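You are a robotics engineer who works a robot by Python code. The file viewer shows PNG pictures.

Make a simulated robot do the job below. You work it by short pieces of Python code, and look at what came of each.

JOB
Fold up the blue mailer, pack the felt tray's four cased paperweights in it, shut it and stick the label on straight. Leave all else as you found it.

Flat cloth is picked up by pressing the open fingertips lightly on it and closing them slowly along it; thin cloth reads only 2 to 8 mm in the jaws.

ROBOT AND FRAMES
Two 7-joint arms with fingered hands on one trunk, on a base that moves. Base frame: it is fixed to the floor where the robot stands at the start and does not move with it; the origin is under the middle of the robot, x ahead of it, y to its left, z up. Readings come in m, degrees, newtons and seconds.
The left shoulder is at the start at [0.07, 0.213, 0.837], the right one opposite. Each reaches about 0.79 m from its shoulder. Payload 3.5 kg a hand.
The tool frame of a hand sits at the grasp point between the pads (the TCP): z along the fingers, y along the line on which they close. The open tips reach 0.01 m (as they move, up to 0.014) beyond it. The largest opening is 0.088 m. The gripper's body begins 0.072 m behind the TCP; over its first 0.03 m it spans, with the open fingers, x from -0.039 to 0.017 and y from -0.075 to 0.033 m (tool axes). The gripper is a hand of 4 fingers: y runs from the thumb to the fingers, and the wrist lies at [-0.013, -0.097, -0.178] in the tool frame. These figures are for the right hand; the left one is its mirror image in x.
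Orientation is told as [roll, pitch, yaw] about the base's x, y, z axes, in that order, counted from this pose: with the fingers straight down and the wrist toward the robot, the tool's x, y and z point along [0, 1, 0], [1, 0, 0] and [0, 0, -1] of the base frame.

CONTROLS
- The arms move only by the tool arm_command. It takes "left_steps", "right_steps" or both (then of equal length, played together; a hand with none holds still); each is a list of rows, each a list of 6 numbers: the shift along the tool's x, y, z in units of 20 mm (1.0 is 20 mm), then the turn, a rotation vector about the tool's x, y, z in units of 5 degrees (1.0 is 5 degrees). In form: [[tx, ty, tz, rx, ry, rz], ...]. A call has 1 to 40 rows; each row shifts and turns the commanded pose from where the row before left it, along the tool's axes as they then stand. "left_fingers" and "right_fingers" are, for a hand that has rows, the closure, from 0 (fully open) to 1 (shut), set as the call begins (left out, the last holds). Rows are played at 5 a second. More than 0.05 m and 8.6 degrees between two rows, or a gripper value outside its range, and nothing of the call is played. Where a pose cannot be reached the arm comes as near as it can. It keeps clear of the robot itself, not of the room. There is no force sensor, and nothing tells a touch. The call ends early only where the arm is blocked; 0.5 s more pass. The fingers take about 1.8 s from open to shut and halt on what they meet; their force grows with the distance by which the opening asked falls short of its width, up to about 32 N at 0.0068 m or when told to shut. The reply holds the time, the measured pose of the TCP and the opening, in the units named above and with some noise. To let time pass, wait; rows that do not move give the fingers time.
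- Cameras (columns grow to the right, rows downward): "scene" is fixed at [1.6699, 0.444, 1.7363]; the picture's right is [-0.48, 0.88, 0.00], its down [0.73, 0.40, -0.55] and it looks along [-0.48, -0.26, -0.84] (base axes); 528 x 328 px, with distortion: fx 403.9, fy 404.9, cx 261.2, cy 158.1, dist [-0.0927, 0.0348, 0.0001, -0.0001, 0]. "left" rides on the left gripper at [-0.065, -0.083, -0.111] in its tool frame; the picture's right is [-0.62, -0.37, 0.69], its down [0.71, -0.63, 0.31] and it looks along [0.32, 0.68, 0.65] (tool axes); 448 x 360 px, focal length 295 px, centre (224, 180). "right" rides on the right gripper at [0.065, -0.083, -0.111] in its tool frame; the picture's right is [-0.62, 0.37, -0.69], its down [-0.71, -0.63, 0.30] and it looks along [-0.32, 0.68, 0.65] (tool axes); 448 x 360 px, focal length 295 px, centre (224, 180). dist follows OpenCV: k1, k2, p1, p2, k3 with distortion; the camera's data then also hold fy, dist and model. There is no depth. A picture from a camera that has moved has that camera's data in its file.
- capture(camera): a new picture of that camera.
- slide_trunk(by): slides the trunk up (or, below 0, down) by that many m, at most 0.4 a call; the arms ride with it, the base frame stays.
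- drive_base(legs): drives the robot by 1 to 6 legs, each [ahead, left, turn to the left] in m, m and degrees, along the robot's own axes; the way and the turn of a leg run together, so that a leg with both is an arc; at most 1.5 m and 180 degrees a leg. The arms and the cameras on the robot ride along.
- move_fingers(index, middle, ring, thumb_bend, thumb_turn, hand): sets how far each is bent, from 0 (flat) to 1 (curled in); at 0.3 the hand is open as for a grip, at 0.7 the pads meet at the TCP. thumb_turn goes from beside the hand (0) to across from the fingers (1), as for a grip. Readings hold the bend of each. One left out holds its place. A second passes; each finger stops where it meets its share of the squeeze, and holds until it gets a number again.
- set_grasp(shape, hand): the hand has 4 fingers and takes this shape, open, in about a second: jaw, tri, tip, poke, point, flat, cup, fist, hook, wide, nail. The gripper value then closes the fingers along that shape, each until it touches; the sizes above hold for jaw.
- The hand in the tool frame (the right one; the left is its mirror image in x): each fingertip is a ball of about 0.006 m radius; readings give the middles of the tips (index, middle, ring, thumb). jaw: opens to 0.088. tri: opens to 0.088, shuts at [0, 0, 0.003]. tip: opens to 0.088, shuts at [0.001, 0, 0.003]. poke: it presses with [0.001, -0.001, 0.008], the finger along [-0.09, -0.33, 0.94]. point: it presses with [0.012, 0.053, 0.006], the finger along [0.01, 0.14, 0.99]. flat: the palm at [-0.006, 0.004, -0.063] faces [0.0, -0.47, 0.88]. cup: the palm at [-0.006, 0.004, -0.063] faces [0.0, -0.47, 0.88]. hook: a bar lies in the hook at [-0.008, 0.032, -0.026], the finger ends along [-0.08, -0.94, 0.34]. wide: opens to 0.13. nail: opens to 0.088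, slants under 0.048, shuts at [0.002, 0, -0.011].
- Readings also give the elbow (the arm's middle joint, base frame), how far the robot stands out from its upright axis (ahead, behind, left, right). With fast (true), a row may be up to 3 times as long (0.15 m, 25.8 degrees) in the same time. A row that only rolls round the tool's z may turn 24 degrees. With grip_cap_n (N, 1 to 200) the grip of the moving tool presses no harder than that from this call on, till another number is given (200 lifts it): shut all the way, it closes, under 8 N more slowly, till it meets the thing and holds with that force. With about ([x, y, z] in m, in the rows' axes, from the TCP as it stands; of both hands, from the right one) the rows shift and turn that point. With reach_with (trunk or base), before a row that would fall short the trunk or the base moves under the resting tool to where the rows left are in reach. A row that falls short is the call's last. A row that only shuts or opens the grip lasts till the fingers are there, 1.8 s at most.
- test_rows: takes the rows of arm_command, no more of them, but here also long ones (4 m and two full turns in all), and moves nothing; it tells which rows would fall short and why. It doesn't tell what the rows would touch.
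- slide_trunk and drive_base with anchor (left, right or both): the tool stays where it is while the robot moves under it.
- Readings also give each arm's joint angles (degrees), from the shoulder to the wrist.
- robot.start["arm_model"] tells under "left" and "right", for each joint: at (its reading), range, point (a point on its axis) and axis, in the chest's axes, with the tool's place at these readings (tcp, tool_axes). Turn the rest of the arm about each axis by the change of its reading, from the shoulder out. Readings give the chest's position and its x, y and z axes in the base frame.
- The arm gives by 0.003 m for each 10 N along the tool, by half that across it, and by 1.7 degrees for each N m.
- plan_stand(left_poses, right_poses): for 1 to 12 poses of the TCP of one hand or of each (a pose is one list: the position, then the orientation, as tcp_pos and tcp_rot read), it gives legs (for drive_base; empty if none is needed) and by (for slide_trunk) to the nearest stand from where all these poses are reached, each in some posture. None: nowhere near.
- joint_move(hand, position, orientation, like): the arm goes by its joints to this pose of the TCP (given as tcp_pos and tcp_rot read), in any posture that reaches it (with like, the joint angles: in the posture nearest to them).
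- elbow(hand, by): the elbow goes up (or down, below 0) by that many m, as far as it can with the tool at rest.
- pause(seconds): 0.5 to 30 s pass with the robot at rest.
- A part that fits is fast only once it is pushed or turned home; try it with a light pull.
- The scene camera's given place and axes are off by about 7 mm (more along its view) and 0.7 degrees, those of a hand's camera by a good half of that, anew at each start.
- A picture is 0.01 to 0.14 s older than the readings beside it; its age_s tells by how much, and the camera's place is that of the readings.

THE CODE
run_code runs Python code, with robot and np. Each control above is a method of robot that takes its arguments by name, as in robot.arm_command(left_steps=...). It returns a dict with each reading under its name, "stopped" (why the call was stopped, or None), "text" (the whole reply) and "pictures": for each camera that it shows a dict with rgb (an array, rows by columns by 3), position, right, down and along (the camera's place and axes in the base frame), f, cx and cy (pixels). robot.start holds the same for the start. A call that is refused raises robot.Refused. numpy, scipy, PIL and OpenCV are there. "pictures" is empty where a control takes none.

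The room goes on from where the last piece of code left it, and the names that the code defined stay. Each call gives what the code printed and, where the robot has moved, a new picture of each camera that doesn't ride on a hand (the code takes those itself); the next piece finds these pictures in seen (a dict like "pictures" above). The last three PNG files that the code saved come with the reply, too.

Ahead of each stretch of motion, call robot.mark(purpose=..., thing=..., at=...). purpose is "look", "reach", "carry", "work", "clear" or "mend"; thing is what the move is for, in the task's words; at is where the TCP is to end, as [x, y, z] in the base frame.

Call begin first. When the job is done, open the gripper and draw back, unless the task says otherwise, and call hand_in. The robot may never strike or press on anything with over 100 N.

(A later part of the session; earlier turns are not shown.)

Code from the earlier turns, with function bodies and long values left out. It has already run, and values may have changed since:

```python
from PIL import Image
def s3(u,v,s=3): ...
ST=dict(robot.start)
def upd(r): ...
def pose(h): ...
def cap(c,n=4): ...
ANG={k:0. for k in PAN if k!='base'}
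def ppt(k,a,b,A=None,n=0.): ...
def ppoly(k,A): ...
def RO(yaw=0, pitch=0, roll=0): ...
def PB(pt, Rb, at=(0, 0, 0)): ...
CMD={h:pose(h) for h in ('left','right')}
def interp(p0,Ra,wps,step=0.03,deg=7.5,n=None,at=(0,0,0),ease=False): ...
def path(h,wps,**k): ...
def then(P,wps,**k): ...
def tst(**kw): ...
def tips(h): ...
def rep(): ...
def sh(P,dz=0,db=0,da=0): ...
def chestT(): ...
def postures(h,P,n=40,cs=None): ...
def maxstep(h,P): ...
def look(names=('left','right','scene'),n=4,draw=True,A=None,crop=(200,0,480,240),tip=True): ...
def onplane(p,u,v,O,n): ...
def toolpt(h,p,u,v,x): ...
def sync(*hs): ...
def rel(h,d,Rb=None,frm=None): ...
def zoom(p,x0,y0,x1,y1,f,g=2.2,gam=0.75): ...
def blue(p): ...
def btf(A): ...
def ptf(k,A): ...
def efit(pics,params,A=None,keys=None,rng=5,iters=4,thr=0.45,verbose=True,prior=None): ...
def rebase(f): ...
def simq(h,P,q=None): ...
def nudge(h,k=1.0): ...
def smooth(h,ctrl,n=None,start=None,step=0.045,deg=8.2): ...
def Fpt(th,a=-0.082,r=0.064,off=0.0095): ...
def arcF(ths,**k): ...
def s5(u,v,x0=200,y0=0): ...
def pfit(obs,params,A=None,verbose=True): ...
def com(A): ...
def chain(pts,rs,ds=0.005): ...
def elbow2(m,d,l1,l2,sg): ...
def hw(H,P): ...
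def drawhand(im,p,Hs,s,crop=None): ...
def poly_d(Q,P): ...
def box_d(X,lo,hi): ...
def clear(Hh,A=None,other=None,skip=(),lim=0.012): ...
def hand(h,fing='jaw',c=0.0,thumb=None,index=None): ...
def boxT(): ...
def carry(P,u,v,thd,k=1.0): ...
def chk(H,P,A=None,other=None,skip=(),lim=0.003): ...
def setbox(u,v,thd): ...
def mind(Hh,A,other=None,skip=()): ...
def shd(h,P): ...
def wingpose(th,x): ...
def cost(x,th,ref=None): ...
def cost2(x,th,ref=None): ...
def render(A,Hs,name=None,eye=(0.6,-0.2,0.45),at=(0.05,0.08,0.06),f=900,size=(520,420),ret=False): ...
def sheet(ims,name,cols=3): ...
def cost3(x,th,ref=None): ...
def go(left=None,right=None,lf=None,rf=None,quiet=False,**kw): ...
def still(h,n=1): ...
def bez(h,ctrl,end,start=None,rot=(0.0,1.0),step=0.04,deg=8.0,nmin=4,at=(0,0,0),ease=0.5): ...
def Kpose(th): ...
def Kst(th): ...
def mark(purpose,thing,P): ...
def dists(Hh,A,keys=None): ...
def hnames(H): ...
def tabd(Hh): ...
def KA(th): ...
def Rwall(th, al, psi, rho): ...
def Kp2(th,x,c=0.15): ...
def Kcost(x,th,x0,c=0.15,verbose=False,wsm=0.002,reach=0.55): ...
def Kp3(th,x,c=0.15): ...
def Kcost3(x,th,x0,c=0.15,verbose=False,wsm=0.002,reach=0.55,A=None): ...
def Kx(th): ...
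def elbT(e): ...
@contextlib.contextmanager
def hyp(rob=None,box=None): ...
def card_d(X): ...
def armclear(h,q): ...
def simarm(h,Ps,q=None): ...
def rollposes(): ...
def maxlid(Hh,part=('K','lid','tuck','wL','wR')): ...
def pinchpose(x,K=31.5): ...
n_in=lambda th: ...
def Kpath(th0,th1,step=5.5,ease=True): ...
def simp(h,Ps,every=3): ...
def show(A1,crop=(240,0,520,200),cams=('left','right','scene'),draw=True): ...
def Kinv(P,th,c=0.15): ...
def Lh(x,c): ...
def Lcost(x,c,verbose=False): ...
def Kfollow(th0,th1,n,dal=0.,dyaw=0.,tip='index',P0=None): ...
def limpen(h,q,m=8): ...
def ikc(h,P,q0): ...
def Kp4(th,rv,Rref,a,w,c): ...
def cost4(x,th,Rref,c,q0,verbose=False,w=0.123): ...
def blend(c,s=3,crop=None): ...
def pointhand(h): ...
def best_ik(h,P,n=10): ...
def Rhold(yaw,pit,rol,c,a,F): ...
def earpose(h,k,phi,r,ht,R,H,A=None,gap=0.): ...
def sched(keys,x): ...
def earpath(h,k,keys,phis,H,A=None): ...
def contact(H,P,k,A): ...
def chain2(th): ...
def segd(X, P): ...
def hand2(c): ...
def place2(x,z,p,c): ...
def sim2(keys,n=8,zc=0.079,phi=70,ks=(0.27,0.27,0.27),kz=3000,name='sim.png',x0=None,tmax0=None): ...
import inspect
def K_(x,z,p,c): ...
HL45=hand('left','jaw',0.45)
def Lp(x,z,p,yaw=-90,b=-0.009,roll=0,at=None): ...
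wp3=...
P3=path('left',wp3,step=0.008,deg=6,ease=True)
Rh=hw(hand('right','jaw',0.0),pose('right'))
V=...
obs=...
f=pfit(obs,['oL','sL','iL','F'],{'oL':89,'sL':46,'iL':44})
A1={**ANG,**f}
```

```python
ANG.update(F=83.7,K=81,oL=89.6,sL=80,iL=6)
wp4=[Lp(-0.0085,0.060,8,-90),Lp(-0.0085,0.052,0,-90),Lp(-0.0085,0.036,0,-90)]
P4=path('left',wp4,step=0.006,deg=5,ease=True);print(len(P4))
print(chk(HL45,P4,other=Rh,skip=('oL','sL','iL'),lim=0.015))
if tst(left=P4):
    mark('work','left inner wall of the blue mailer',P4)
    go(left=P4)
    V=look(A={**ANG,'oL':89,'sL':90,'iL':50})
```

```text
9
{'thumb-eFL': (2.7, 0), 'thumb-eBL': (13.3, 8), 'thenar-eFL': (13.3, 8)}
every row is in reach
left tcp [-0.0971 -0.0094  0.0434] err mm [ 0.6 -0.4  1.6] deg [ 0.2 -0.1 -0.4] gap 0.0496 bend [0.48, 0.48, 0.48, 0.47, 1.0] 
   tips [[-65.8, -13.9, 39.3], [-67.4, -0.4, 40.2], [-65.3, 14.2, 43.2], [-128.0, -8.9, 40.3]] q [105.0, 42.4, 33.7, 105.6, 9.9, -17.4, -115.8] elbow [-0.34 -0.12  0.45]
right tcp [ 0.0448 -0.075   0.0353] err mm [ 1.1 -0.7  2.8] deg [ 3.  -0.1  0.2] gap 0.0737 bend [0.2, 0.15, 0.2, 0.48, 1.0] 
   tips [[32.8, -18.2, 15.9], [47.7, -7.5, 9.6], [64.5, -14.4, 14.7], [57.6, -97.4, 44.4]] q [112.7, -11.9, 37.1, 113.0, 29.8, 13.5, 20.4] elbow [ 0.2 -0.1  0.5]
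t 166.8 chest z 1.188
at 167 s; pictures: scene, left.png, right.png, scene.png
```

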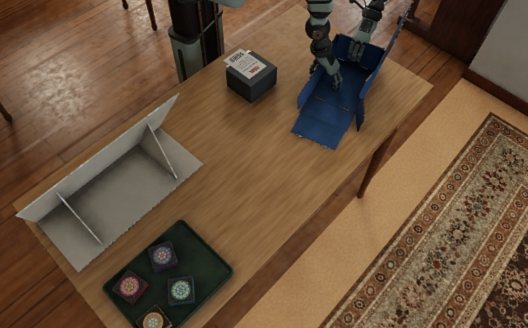

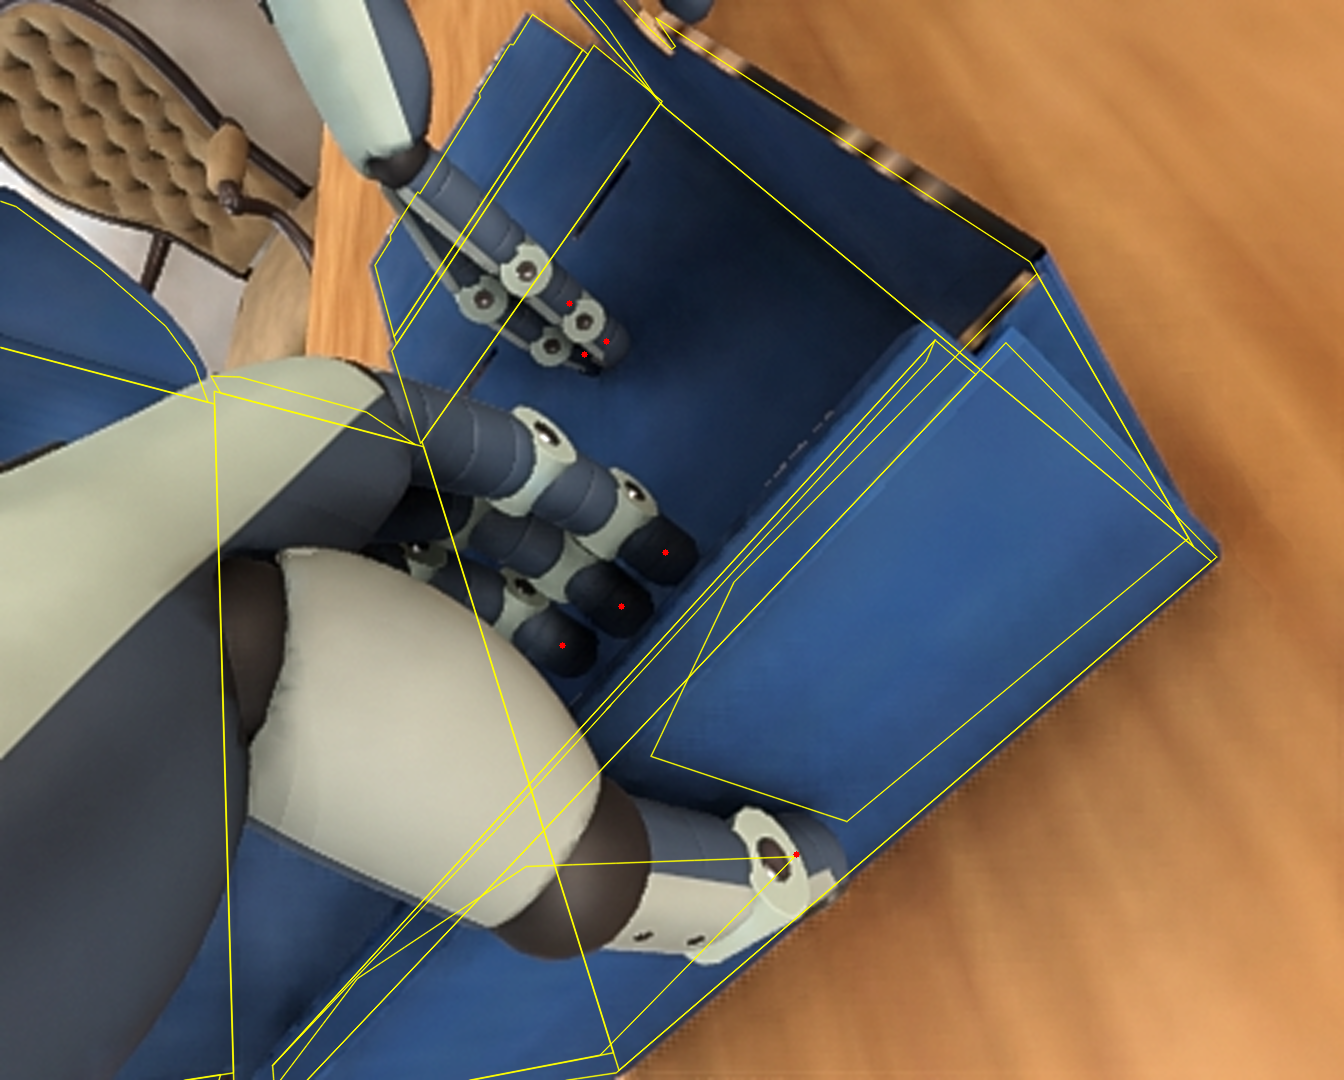

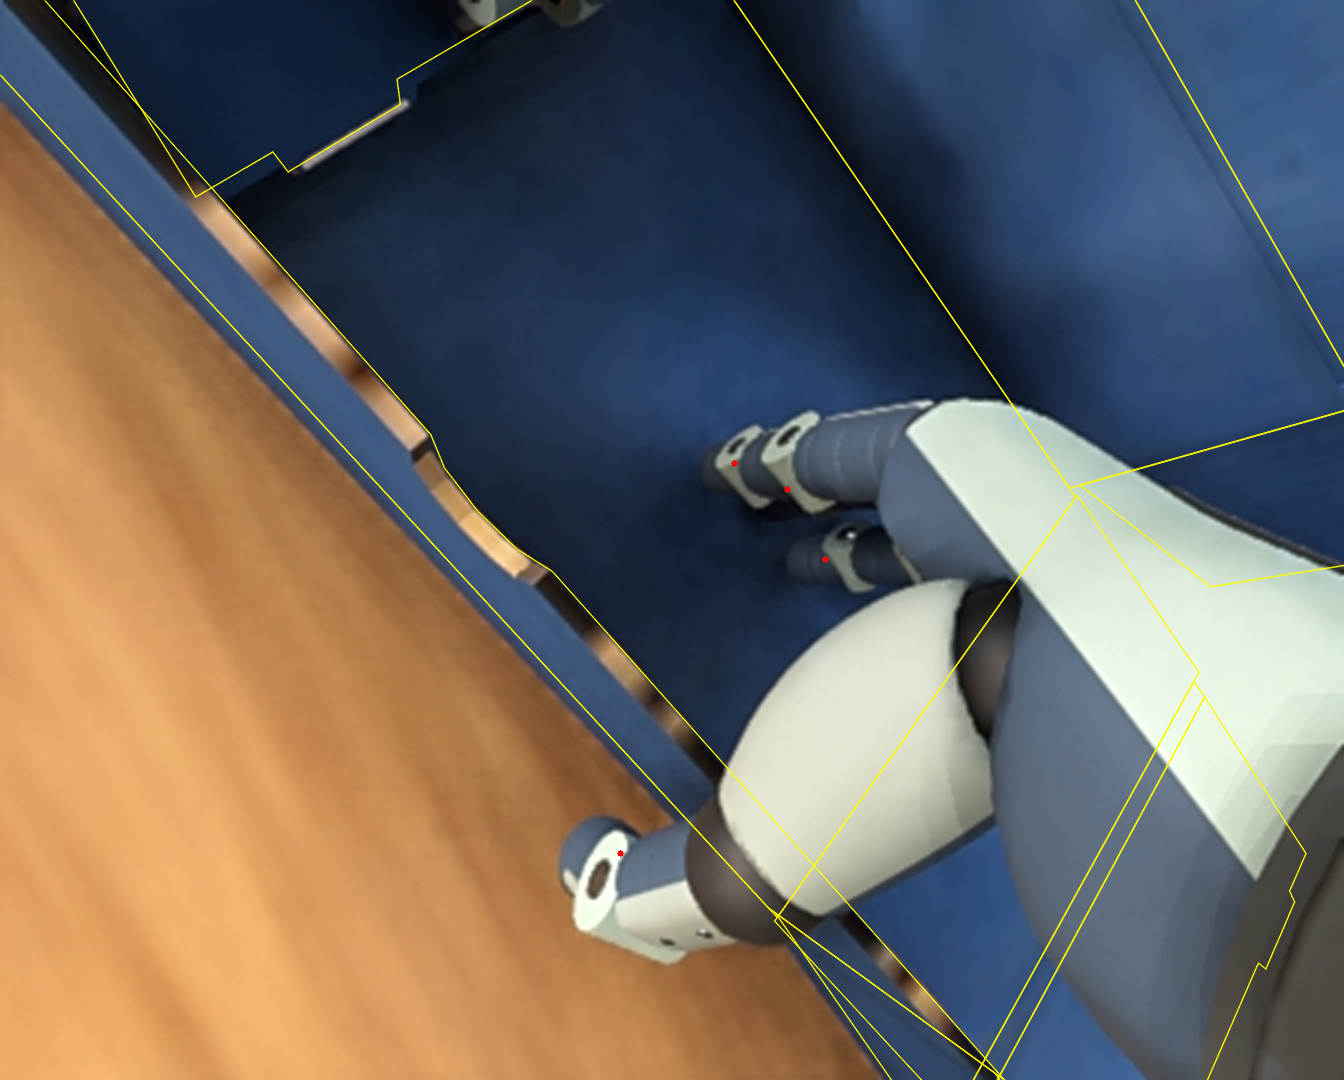

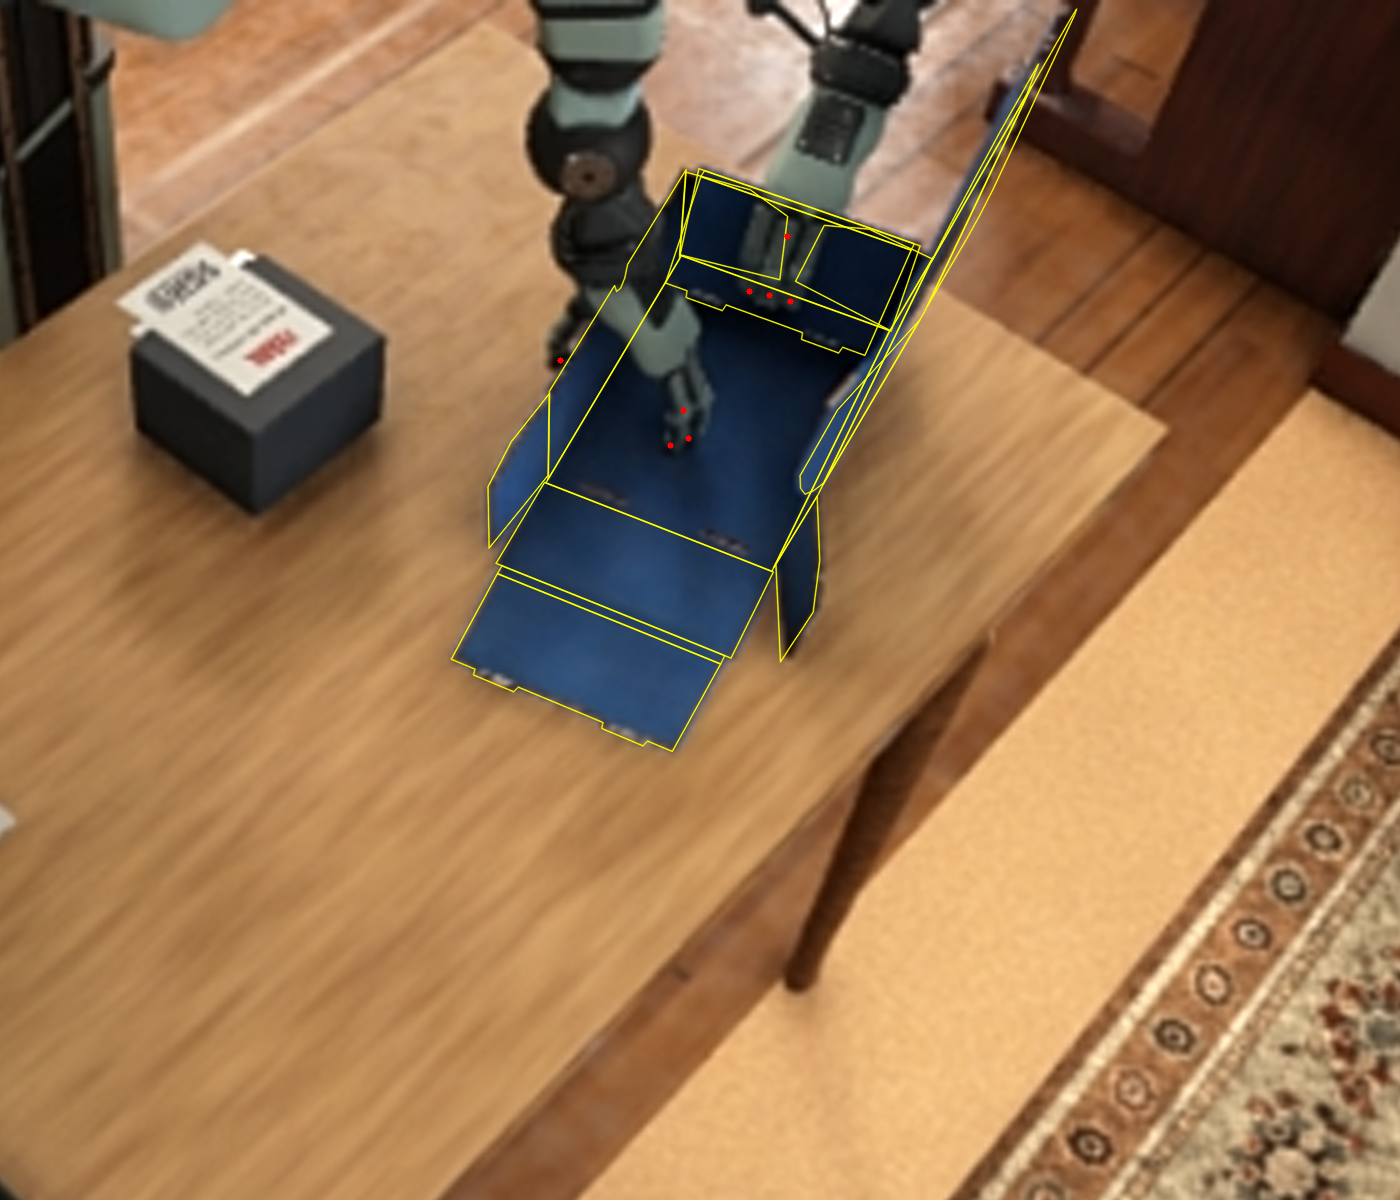

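```python
ANG.update(F=83,K=82.5,oL=89.6,sL=85,iL=53)
Pe=PB([-0.1158,-0.009,0.030],RO(-90,0,0))
P5=path('left',[Pe],n=4)+[Pe]*4
HLs=hand('left','jaw',0.89)
print(chk(HLs,[Pe],A={'oL':90,'sL':90,'iL':90},other=Rh,lim=0.015))
mark('work','left inner wall of the blue mailer',P5)
go(left=P5,lf=1.0)
V=look(A={**ANG,'oL':90,'sL':90,'iL':90})
```

```text
{'middle-base': (14.5, 0), 'middle-eBL': (5.1, 0), 'ring-eBL': (3.0, 0), 'thumb-eBL': (11.0, 0), 'index-eFL': (3.0, 0), 'middle-eFL': (5.1, 0), 'thumb-eFL': (2.1, 0), 'index-oL': (5.5, 0), 'middle-oL': (5.5, 0), 'ring-oL': (5.5, 0), 'thumb-oL': (-0.3, 0), 'thenar-oL': (14.6, 0), 'index-sL': (11.4, 0), 'middle-sL': (11.4, 0), 'ring-sL': (11.4, 0), 'thenar-sL': (14.6, 0), 'palm-sL': (12.1, 0), 'index-iL': (-1.5, 0), 'middle-iL': (-1.5, 0), 'ring-iL': (-1.5, 0), 'thumb-iL': (6.7, 0), 'palm-iL': (12.5, 0)}
left tcp [-0.1155 -0.008   0.0298] err mm [ 0.3  1.  -0.2] deg [ 0.3 -0.1 -0.4] gap 0.0384 bend [0.36, 0.46, 0.48, 0.66, 1.0] 
   tips [[-74.5, -13.0, 26.0], [-83.7, 0.5, 26.3], [-85.4, 15.3, 29.3], [-126.7, -8.6, 26.8]] q [103.8, 43.8, 31.9, 103.8, 8.7, -18.9, -118.5] elbow [-0.35 -0.12  0.44]
right tcp [ 0.0448 -0.075   0.0353] err mm [ 1.1 -0.7  2.8] deg [ 3.  -0.1  0.2] gap 0.0738 bend [0.2, 0.15, 0.2, 0.48, 1.0] 
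   tips [[32.8, -18.2, 15.9], [47.7, -7.5, 9.6], [64.5, -14.4, 14.7], [57.6, -97.4, 44.4]] q [112.7, -11.9, 37.1, 113.0, 29.8, 13.5, 20.4] elbow [ 0.2 -0.1  0.5]
t 168.9 chest z 1.188
at 169 s; pictures: scene, left.png, right.png, scene.png
```

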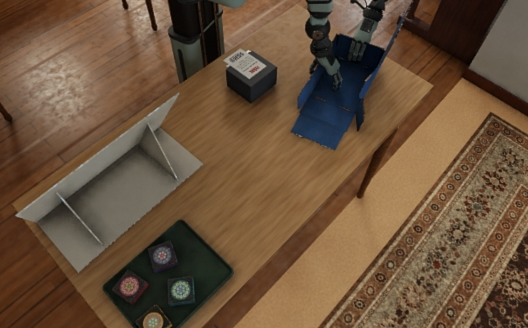

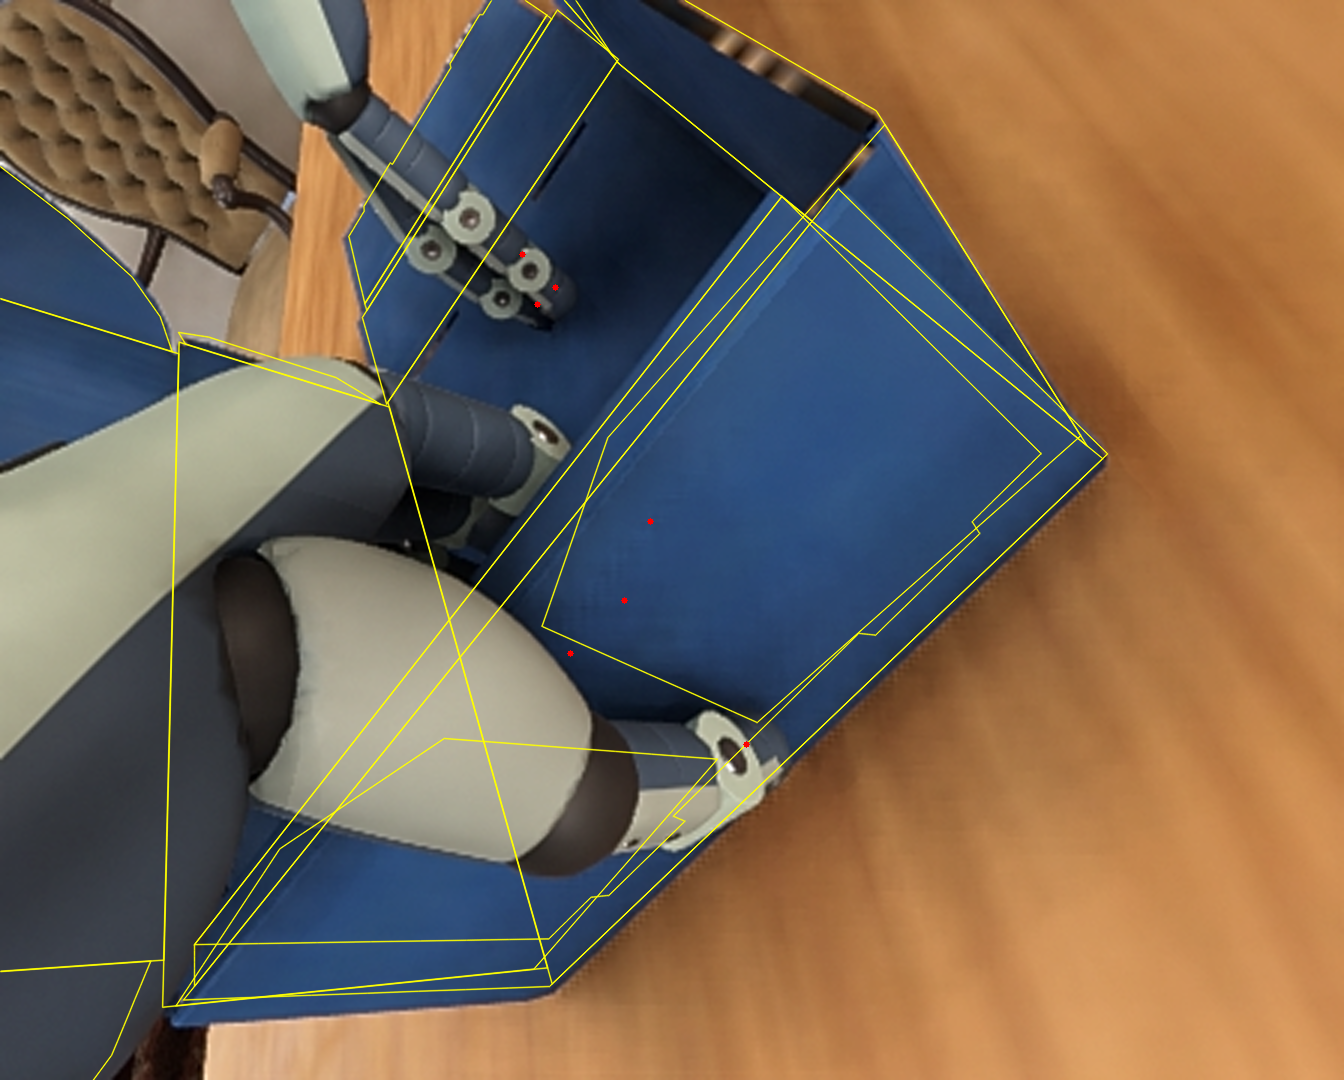

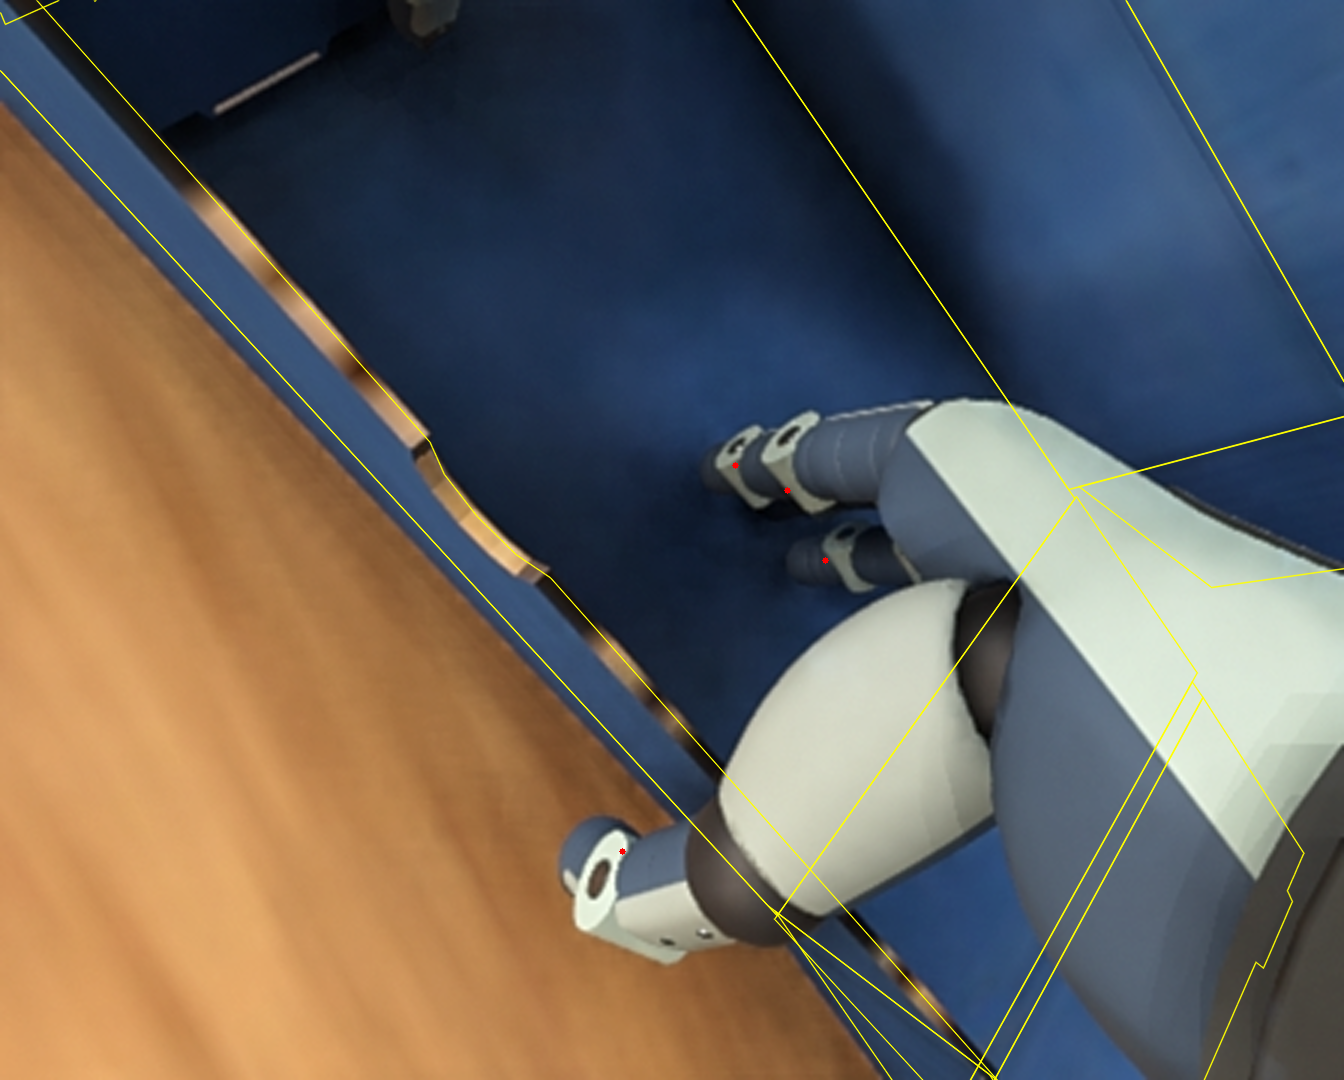

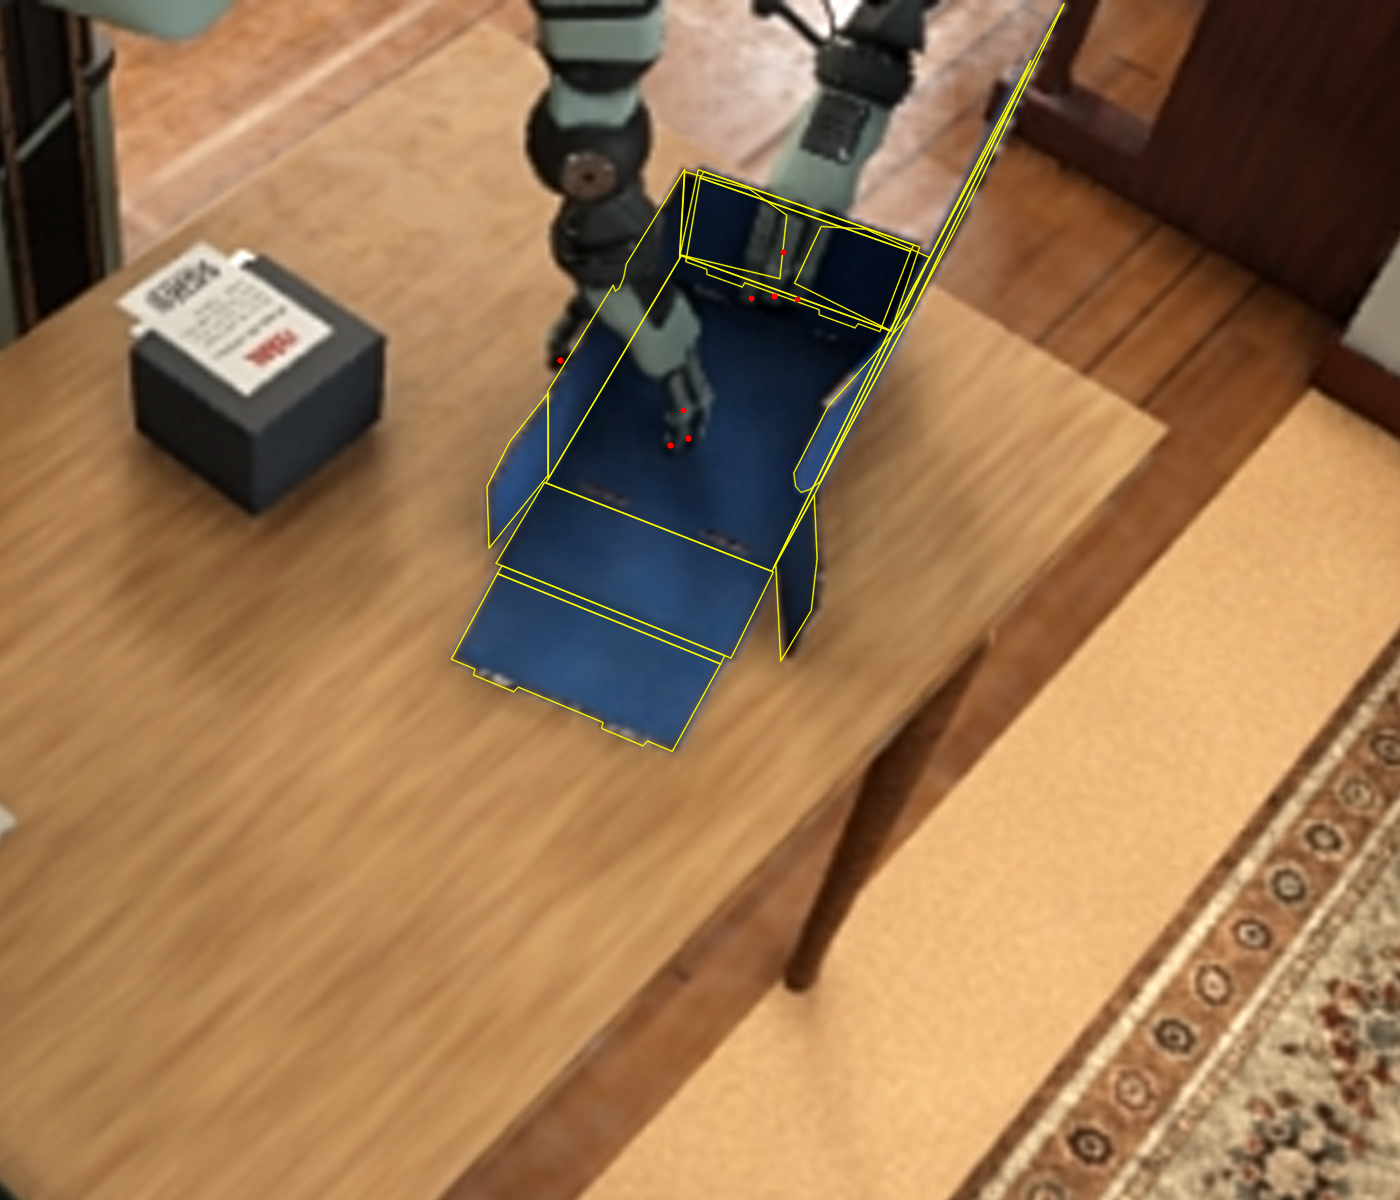

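```python
obs=[(V['right'],'iL',(-0.277,-0.054),s3(212,119)),(V['right'],'iL',(-0.277,-0.028),s3(328,53)),(V['left'],'oL',(-0.1935,-0.077),s3(842,195)),(V['left'],'iL',(-0.2005,-0.073),s3(782,192))]
f=pfit(obs,['oL','sL','iL'],{'oL':89,'sL':86,'iL':64})
A1={**ANG,**f};print(ppt('iL',-0.277,0,A1),ppt('iL',-0.2005,0,A1))
V2={c:cap(c,4) for c in ('left','right','scene')}
sheet([zoom(V2['right'],0,0,200,150,4,g=3,gam=0.7),zoom(V2['scene'],325,15,405,75,10,g=2.5)],'z.png',cols=2)
Image.fromarray(zoom(V2['left'],0,0,448,360,3,g=1.5)).save('left.png')
print(ST['left_bend'],ST['left_fingertips'])
```

```text
{'oL': 89.1, 'sL': 80.5, 'iL': 76.4} [0.7, -0.8, -0.5, 0.7, 0.6, -0.8, -0.7, 0.7]
[-0.08202465  0.          0.00732268] [-0.11314745  0.          0.07720559]
[0.36, 0.46, 0.48, 0.66, 1.0] [[-0.0047, 0.0411, 0.0038], [0.0087, 0.0318, 0.0036], [0.0235, 0.03, 0.0007], [-0.0007, -0.0112, 0.003]]
at 169 s; pictures: z.png, left.png
```

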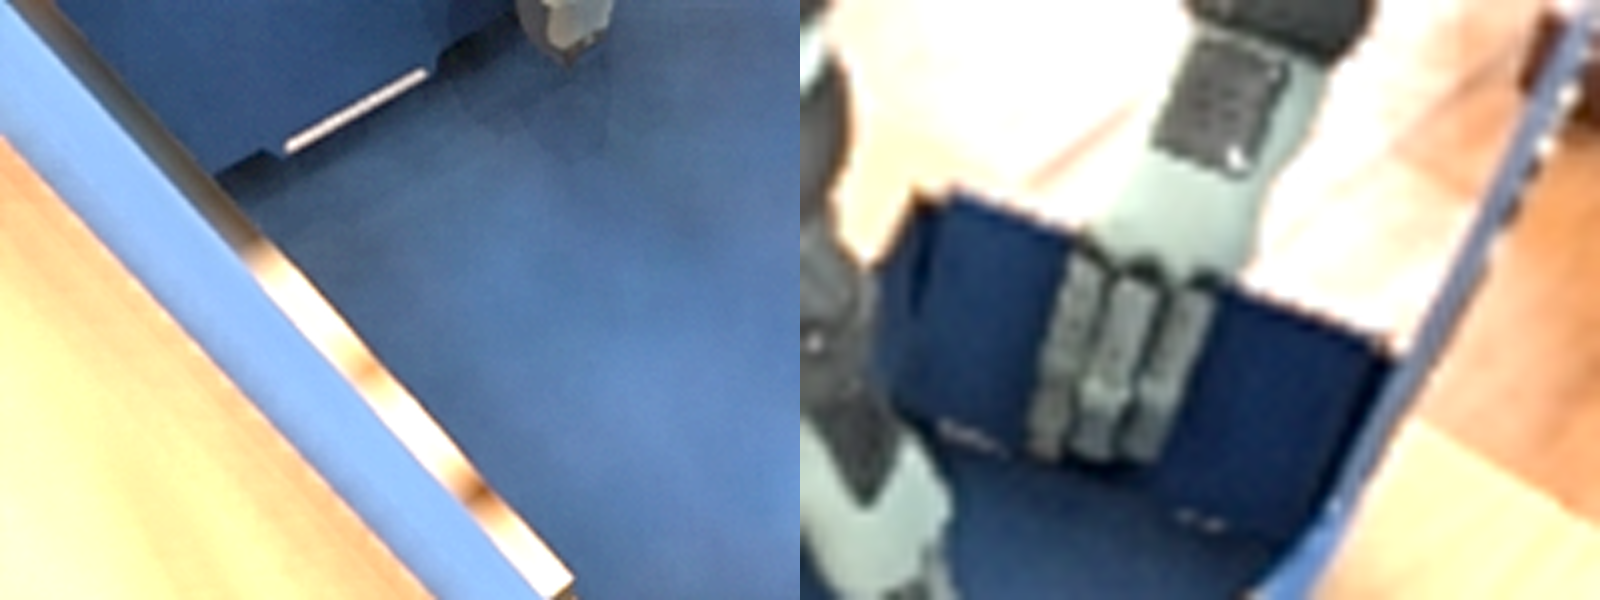

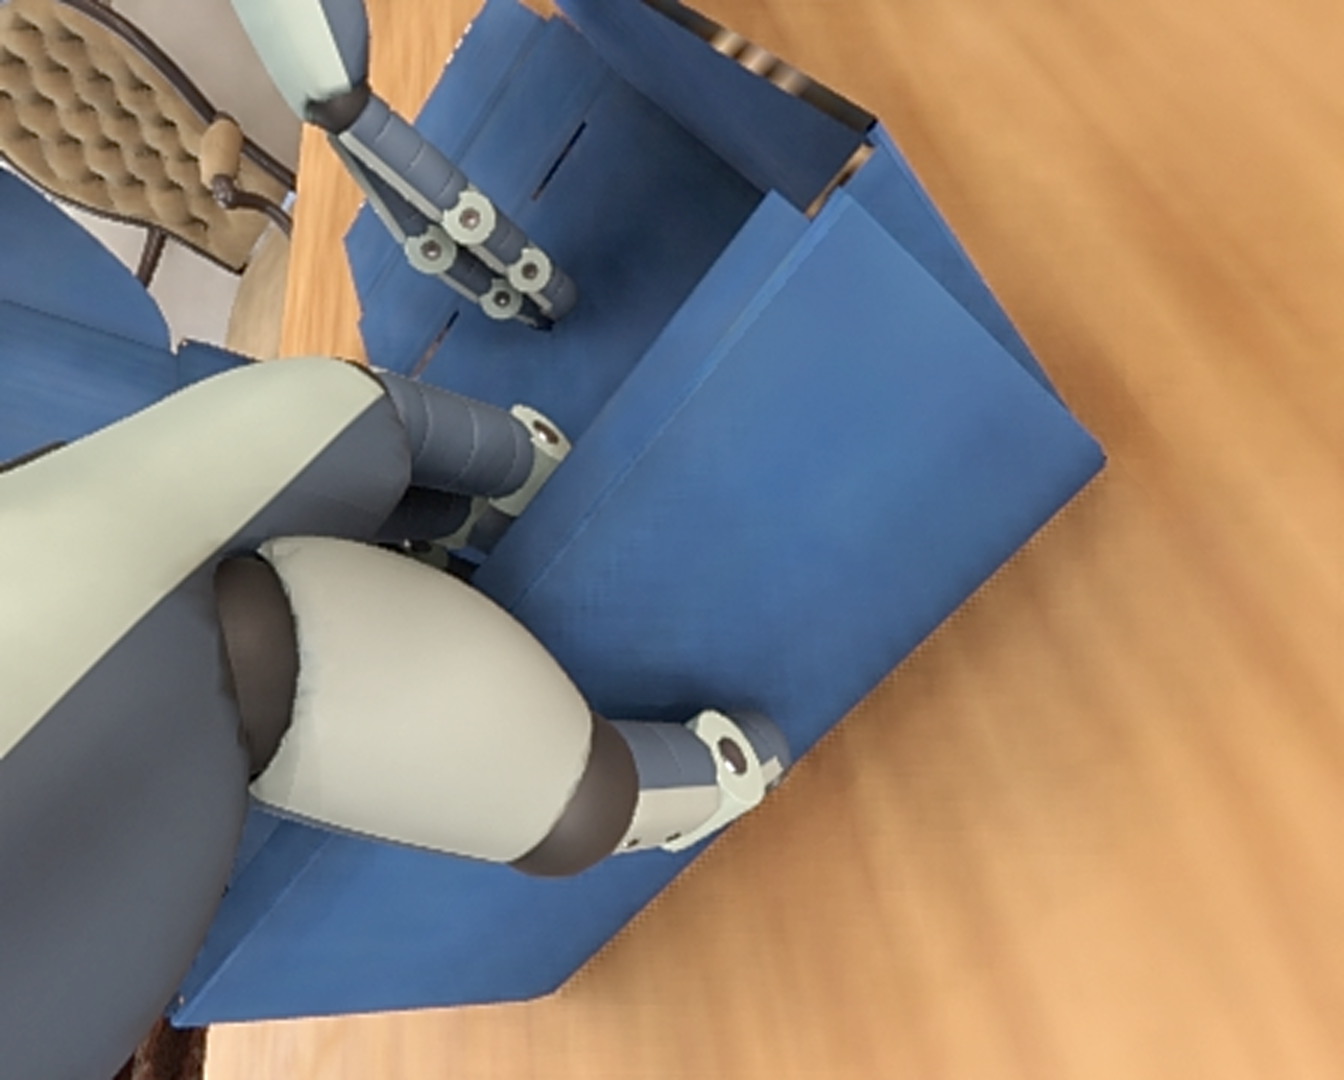

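```python
go(left=still('left',5),lf=1.0)
print(ST['left_bend'],ST['left_fingertips'])
V2={c:cap(c,4) for c in ('left','right','scene')}
sheet([zoom(V2['right'],0,0,200,150,4,g=3,gam=0.7),zoom(V2['scene'],325,15,405,75,10,g=2.5)],'z.png',cols=2)
Image.fromarray(zoom(V2['left'],0,0,448,360,3,g=1.5)).save('left.png')
```

```text
left tcp [-0.1204 -0.009   0.0291] err mm [-4.6  0.  -0.9] deg [ 0.1  0.5 -0. ] gap 0.0097 bend [0.58, 0.58, 0.58, 0.7, 1.0] 
   tips [[-100.0, -14.5, 25.5], [-101.2, -0.6, 25.7], [-100.1, 13.8, 30.1], [-116.4, -10.8, 27.7]] q [103.9, 43.9, 31.6, 103.6, 9.1, -18.9, -118.6] elbow [-0.35 -0.12  0.44]
right tcp [ 0.0451 -0.0738  0.0358] err mm [1.4 0.5 3.3] deg [ 3.1 -0.5 -0. ] gap 0.0738 bend [0.2, 0.15, 0.2, 0.48, 1.0] 
   tips [[33.4, -17.0, 16.4], [53.0, -5.9, 10.8], [65.1, -13.3, 15.4], [57.7, -96.2, 44.9]] q [112.7, -11.8, 37.0, 113.1, 30.1, 13.5, 20.7] elbow [ 0.2 -0.1  0.5]
t 170.2 chest z 1.1876
[0.58, 0.58, 0.58, 0.7, 1.0] [[-0.0055, 0.0204, 0.0034], [0.0084, 0.0192, 0.0032], [0.0228, 0.0203, -0.0011], [-0.0018, 0.004, 0.0014]]
at 170 s; pictures: scene, z.png, left.png
```

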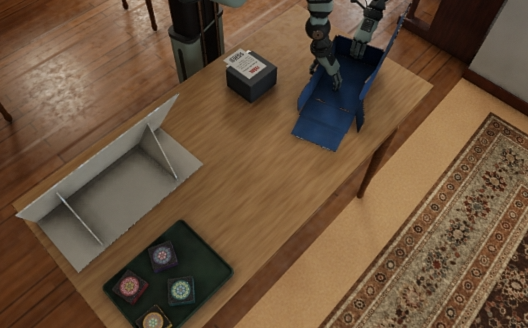

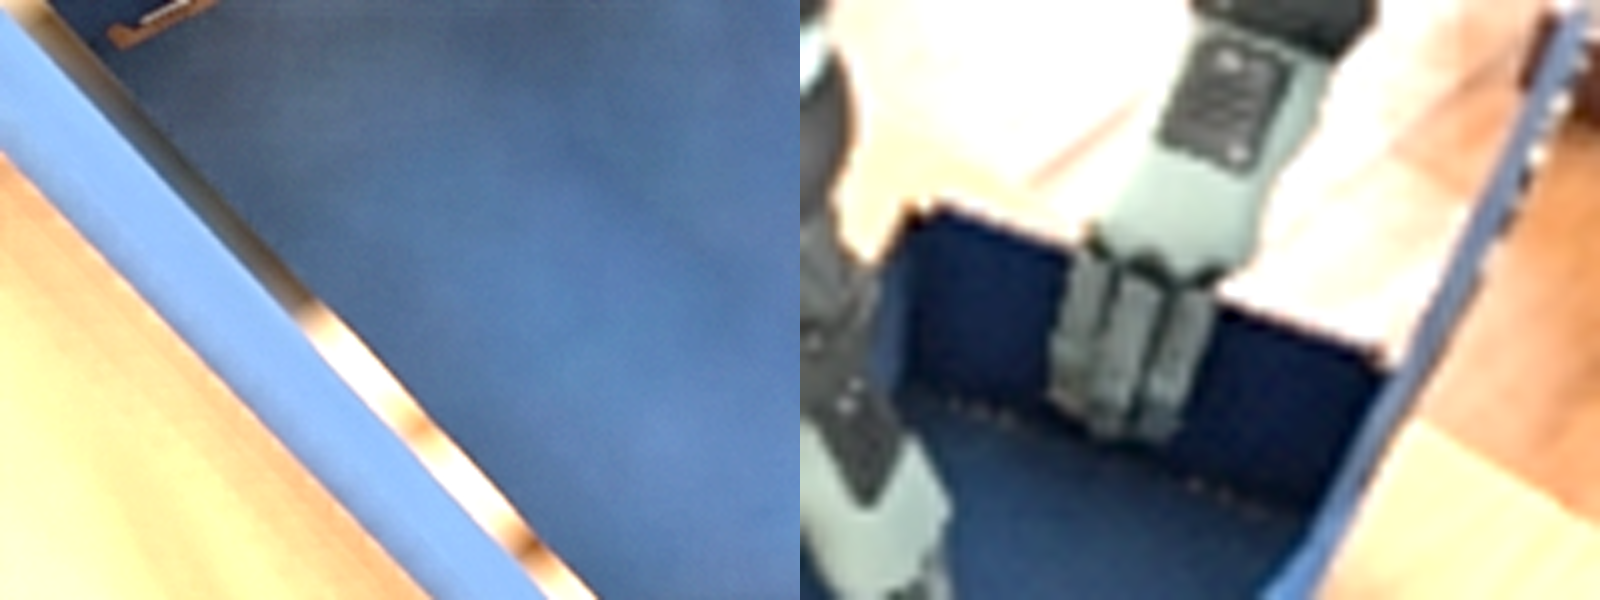

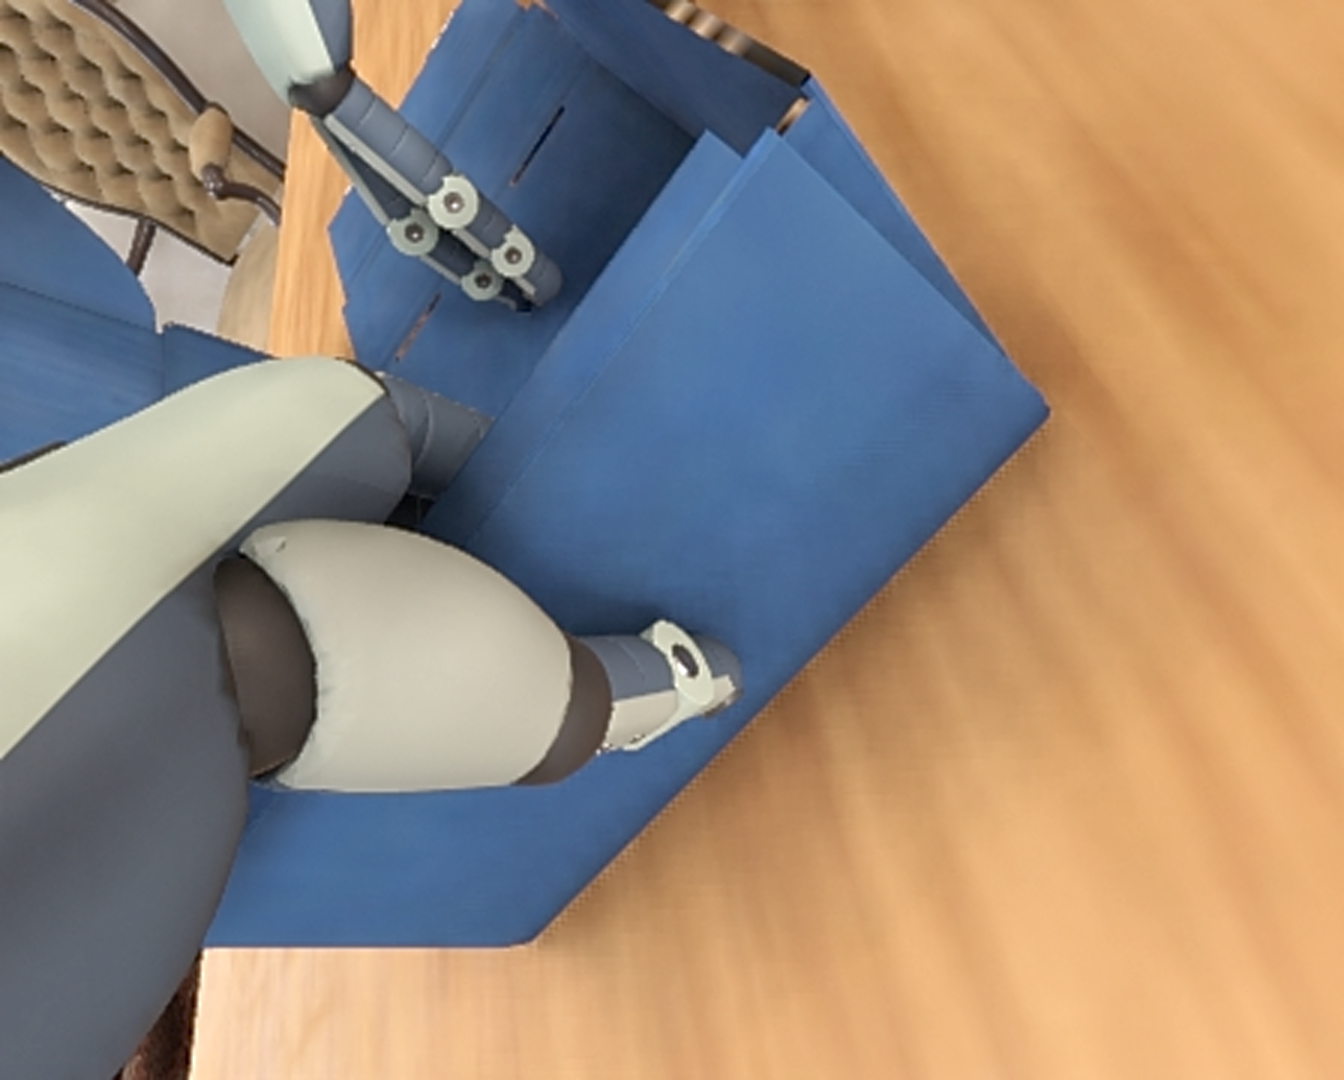

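```python
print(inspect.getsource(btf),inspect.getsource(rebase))
ANG.update(oL=90,sL=85,iL=93)
V=V2
f=efit([V['left'],V['scene'],V['right']],['da','db','dth','F','K'] if 'da' in inspect.getsource(btf) else [],{**ANG,'da':5},keys=['oR','iR','base','F','K','lid','wR','eBR','eFR','oL','tuck'],rng=5,iters=6)
show({**ANG,**f},cams=('left','scene'))
Image.fromarray(zoom(V['right'],0,0,80,40,14,g=3,gam=0.7)).save('z.png')
```

```text
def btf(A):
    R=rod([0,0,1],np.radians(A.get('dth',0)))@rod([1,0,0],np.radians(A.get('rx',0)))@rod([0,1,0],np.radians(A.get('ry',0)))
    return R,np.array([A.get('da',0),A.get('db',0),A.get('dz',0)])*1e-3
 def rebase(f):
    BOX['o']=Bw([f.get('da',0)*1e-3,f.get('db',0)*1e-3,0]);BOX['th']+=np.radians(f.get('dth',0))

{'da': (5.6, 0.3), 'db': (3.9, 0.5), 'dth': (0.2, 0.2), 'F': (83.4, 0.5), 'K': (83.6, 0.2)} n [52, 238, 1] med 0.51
at 170 s; pictures: left.png, scene.png, z.png
```

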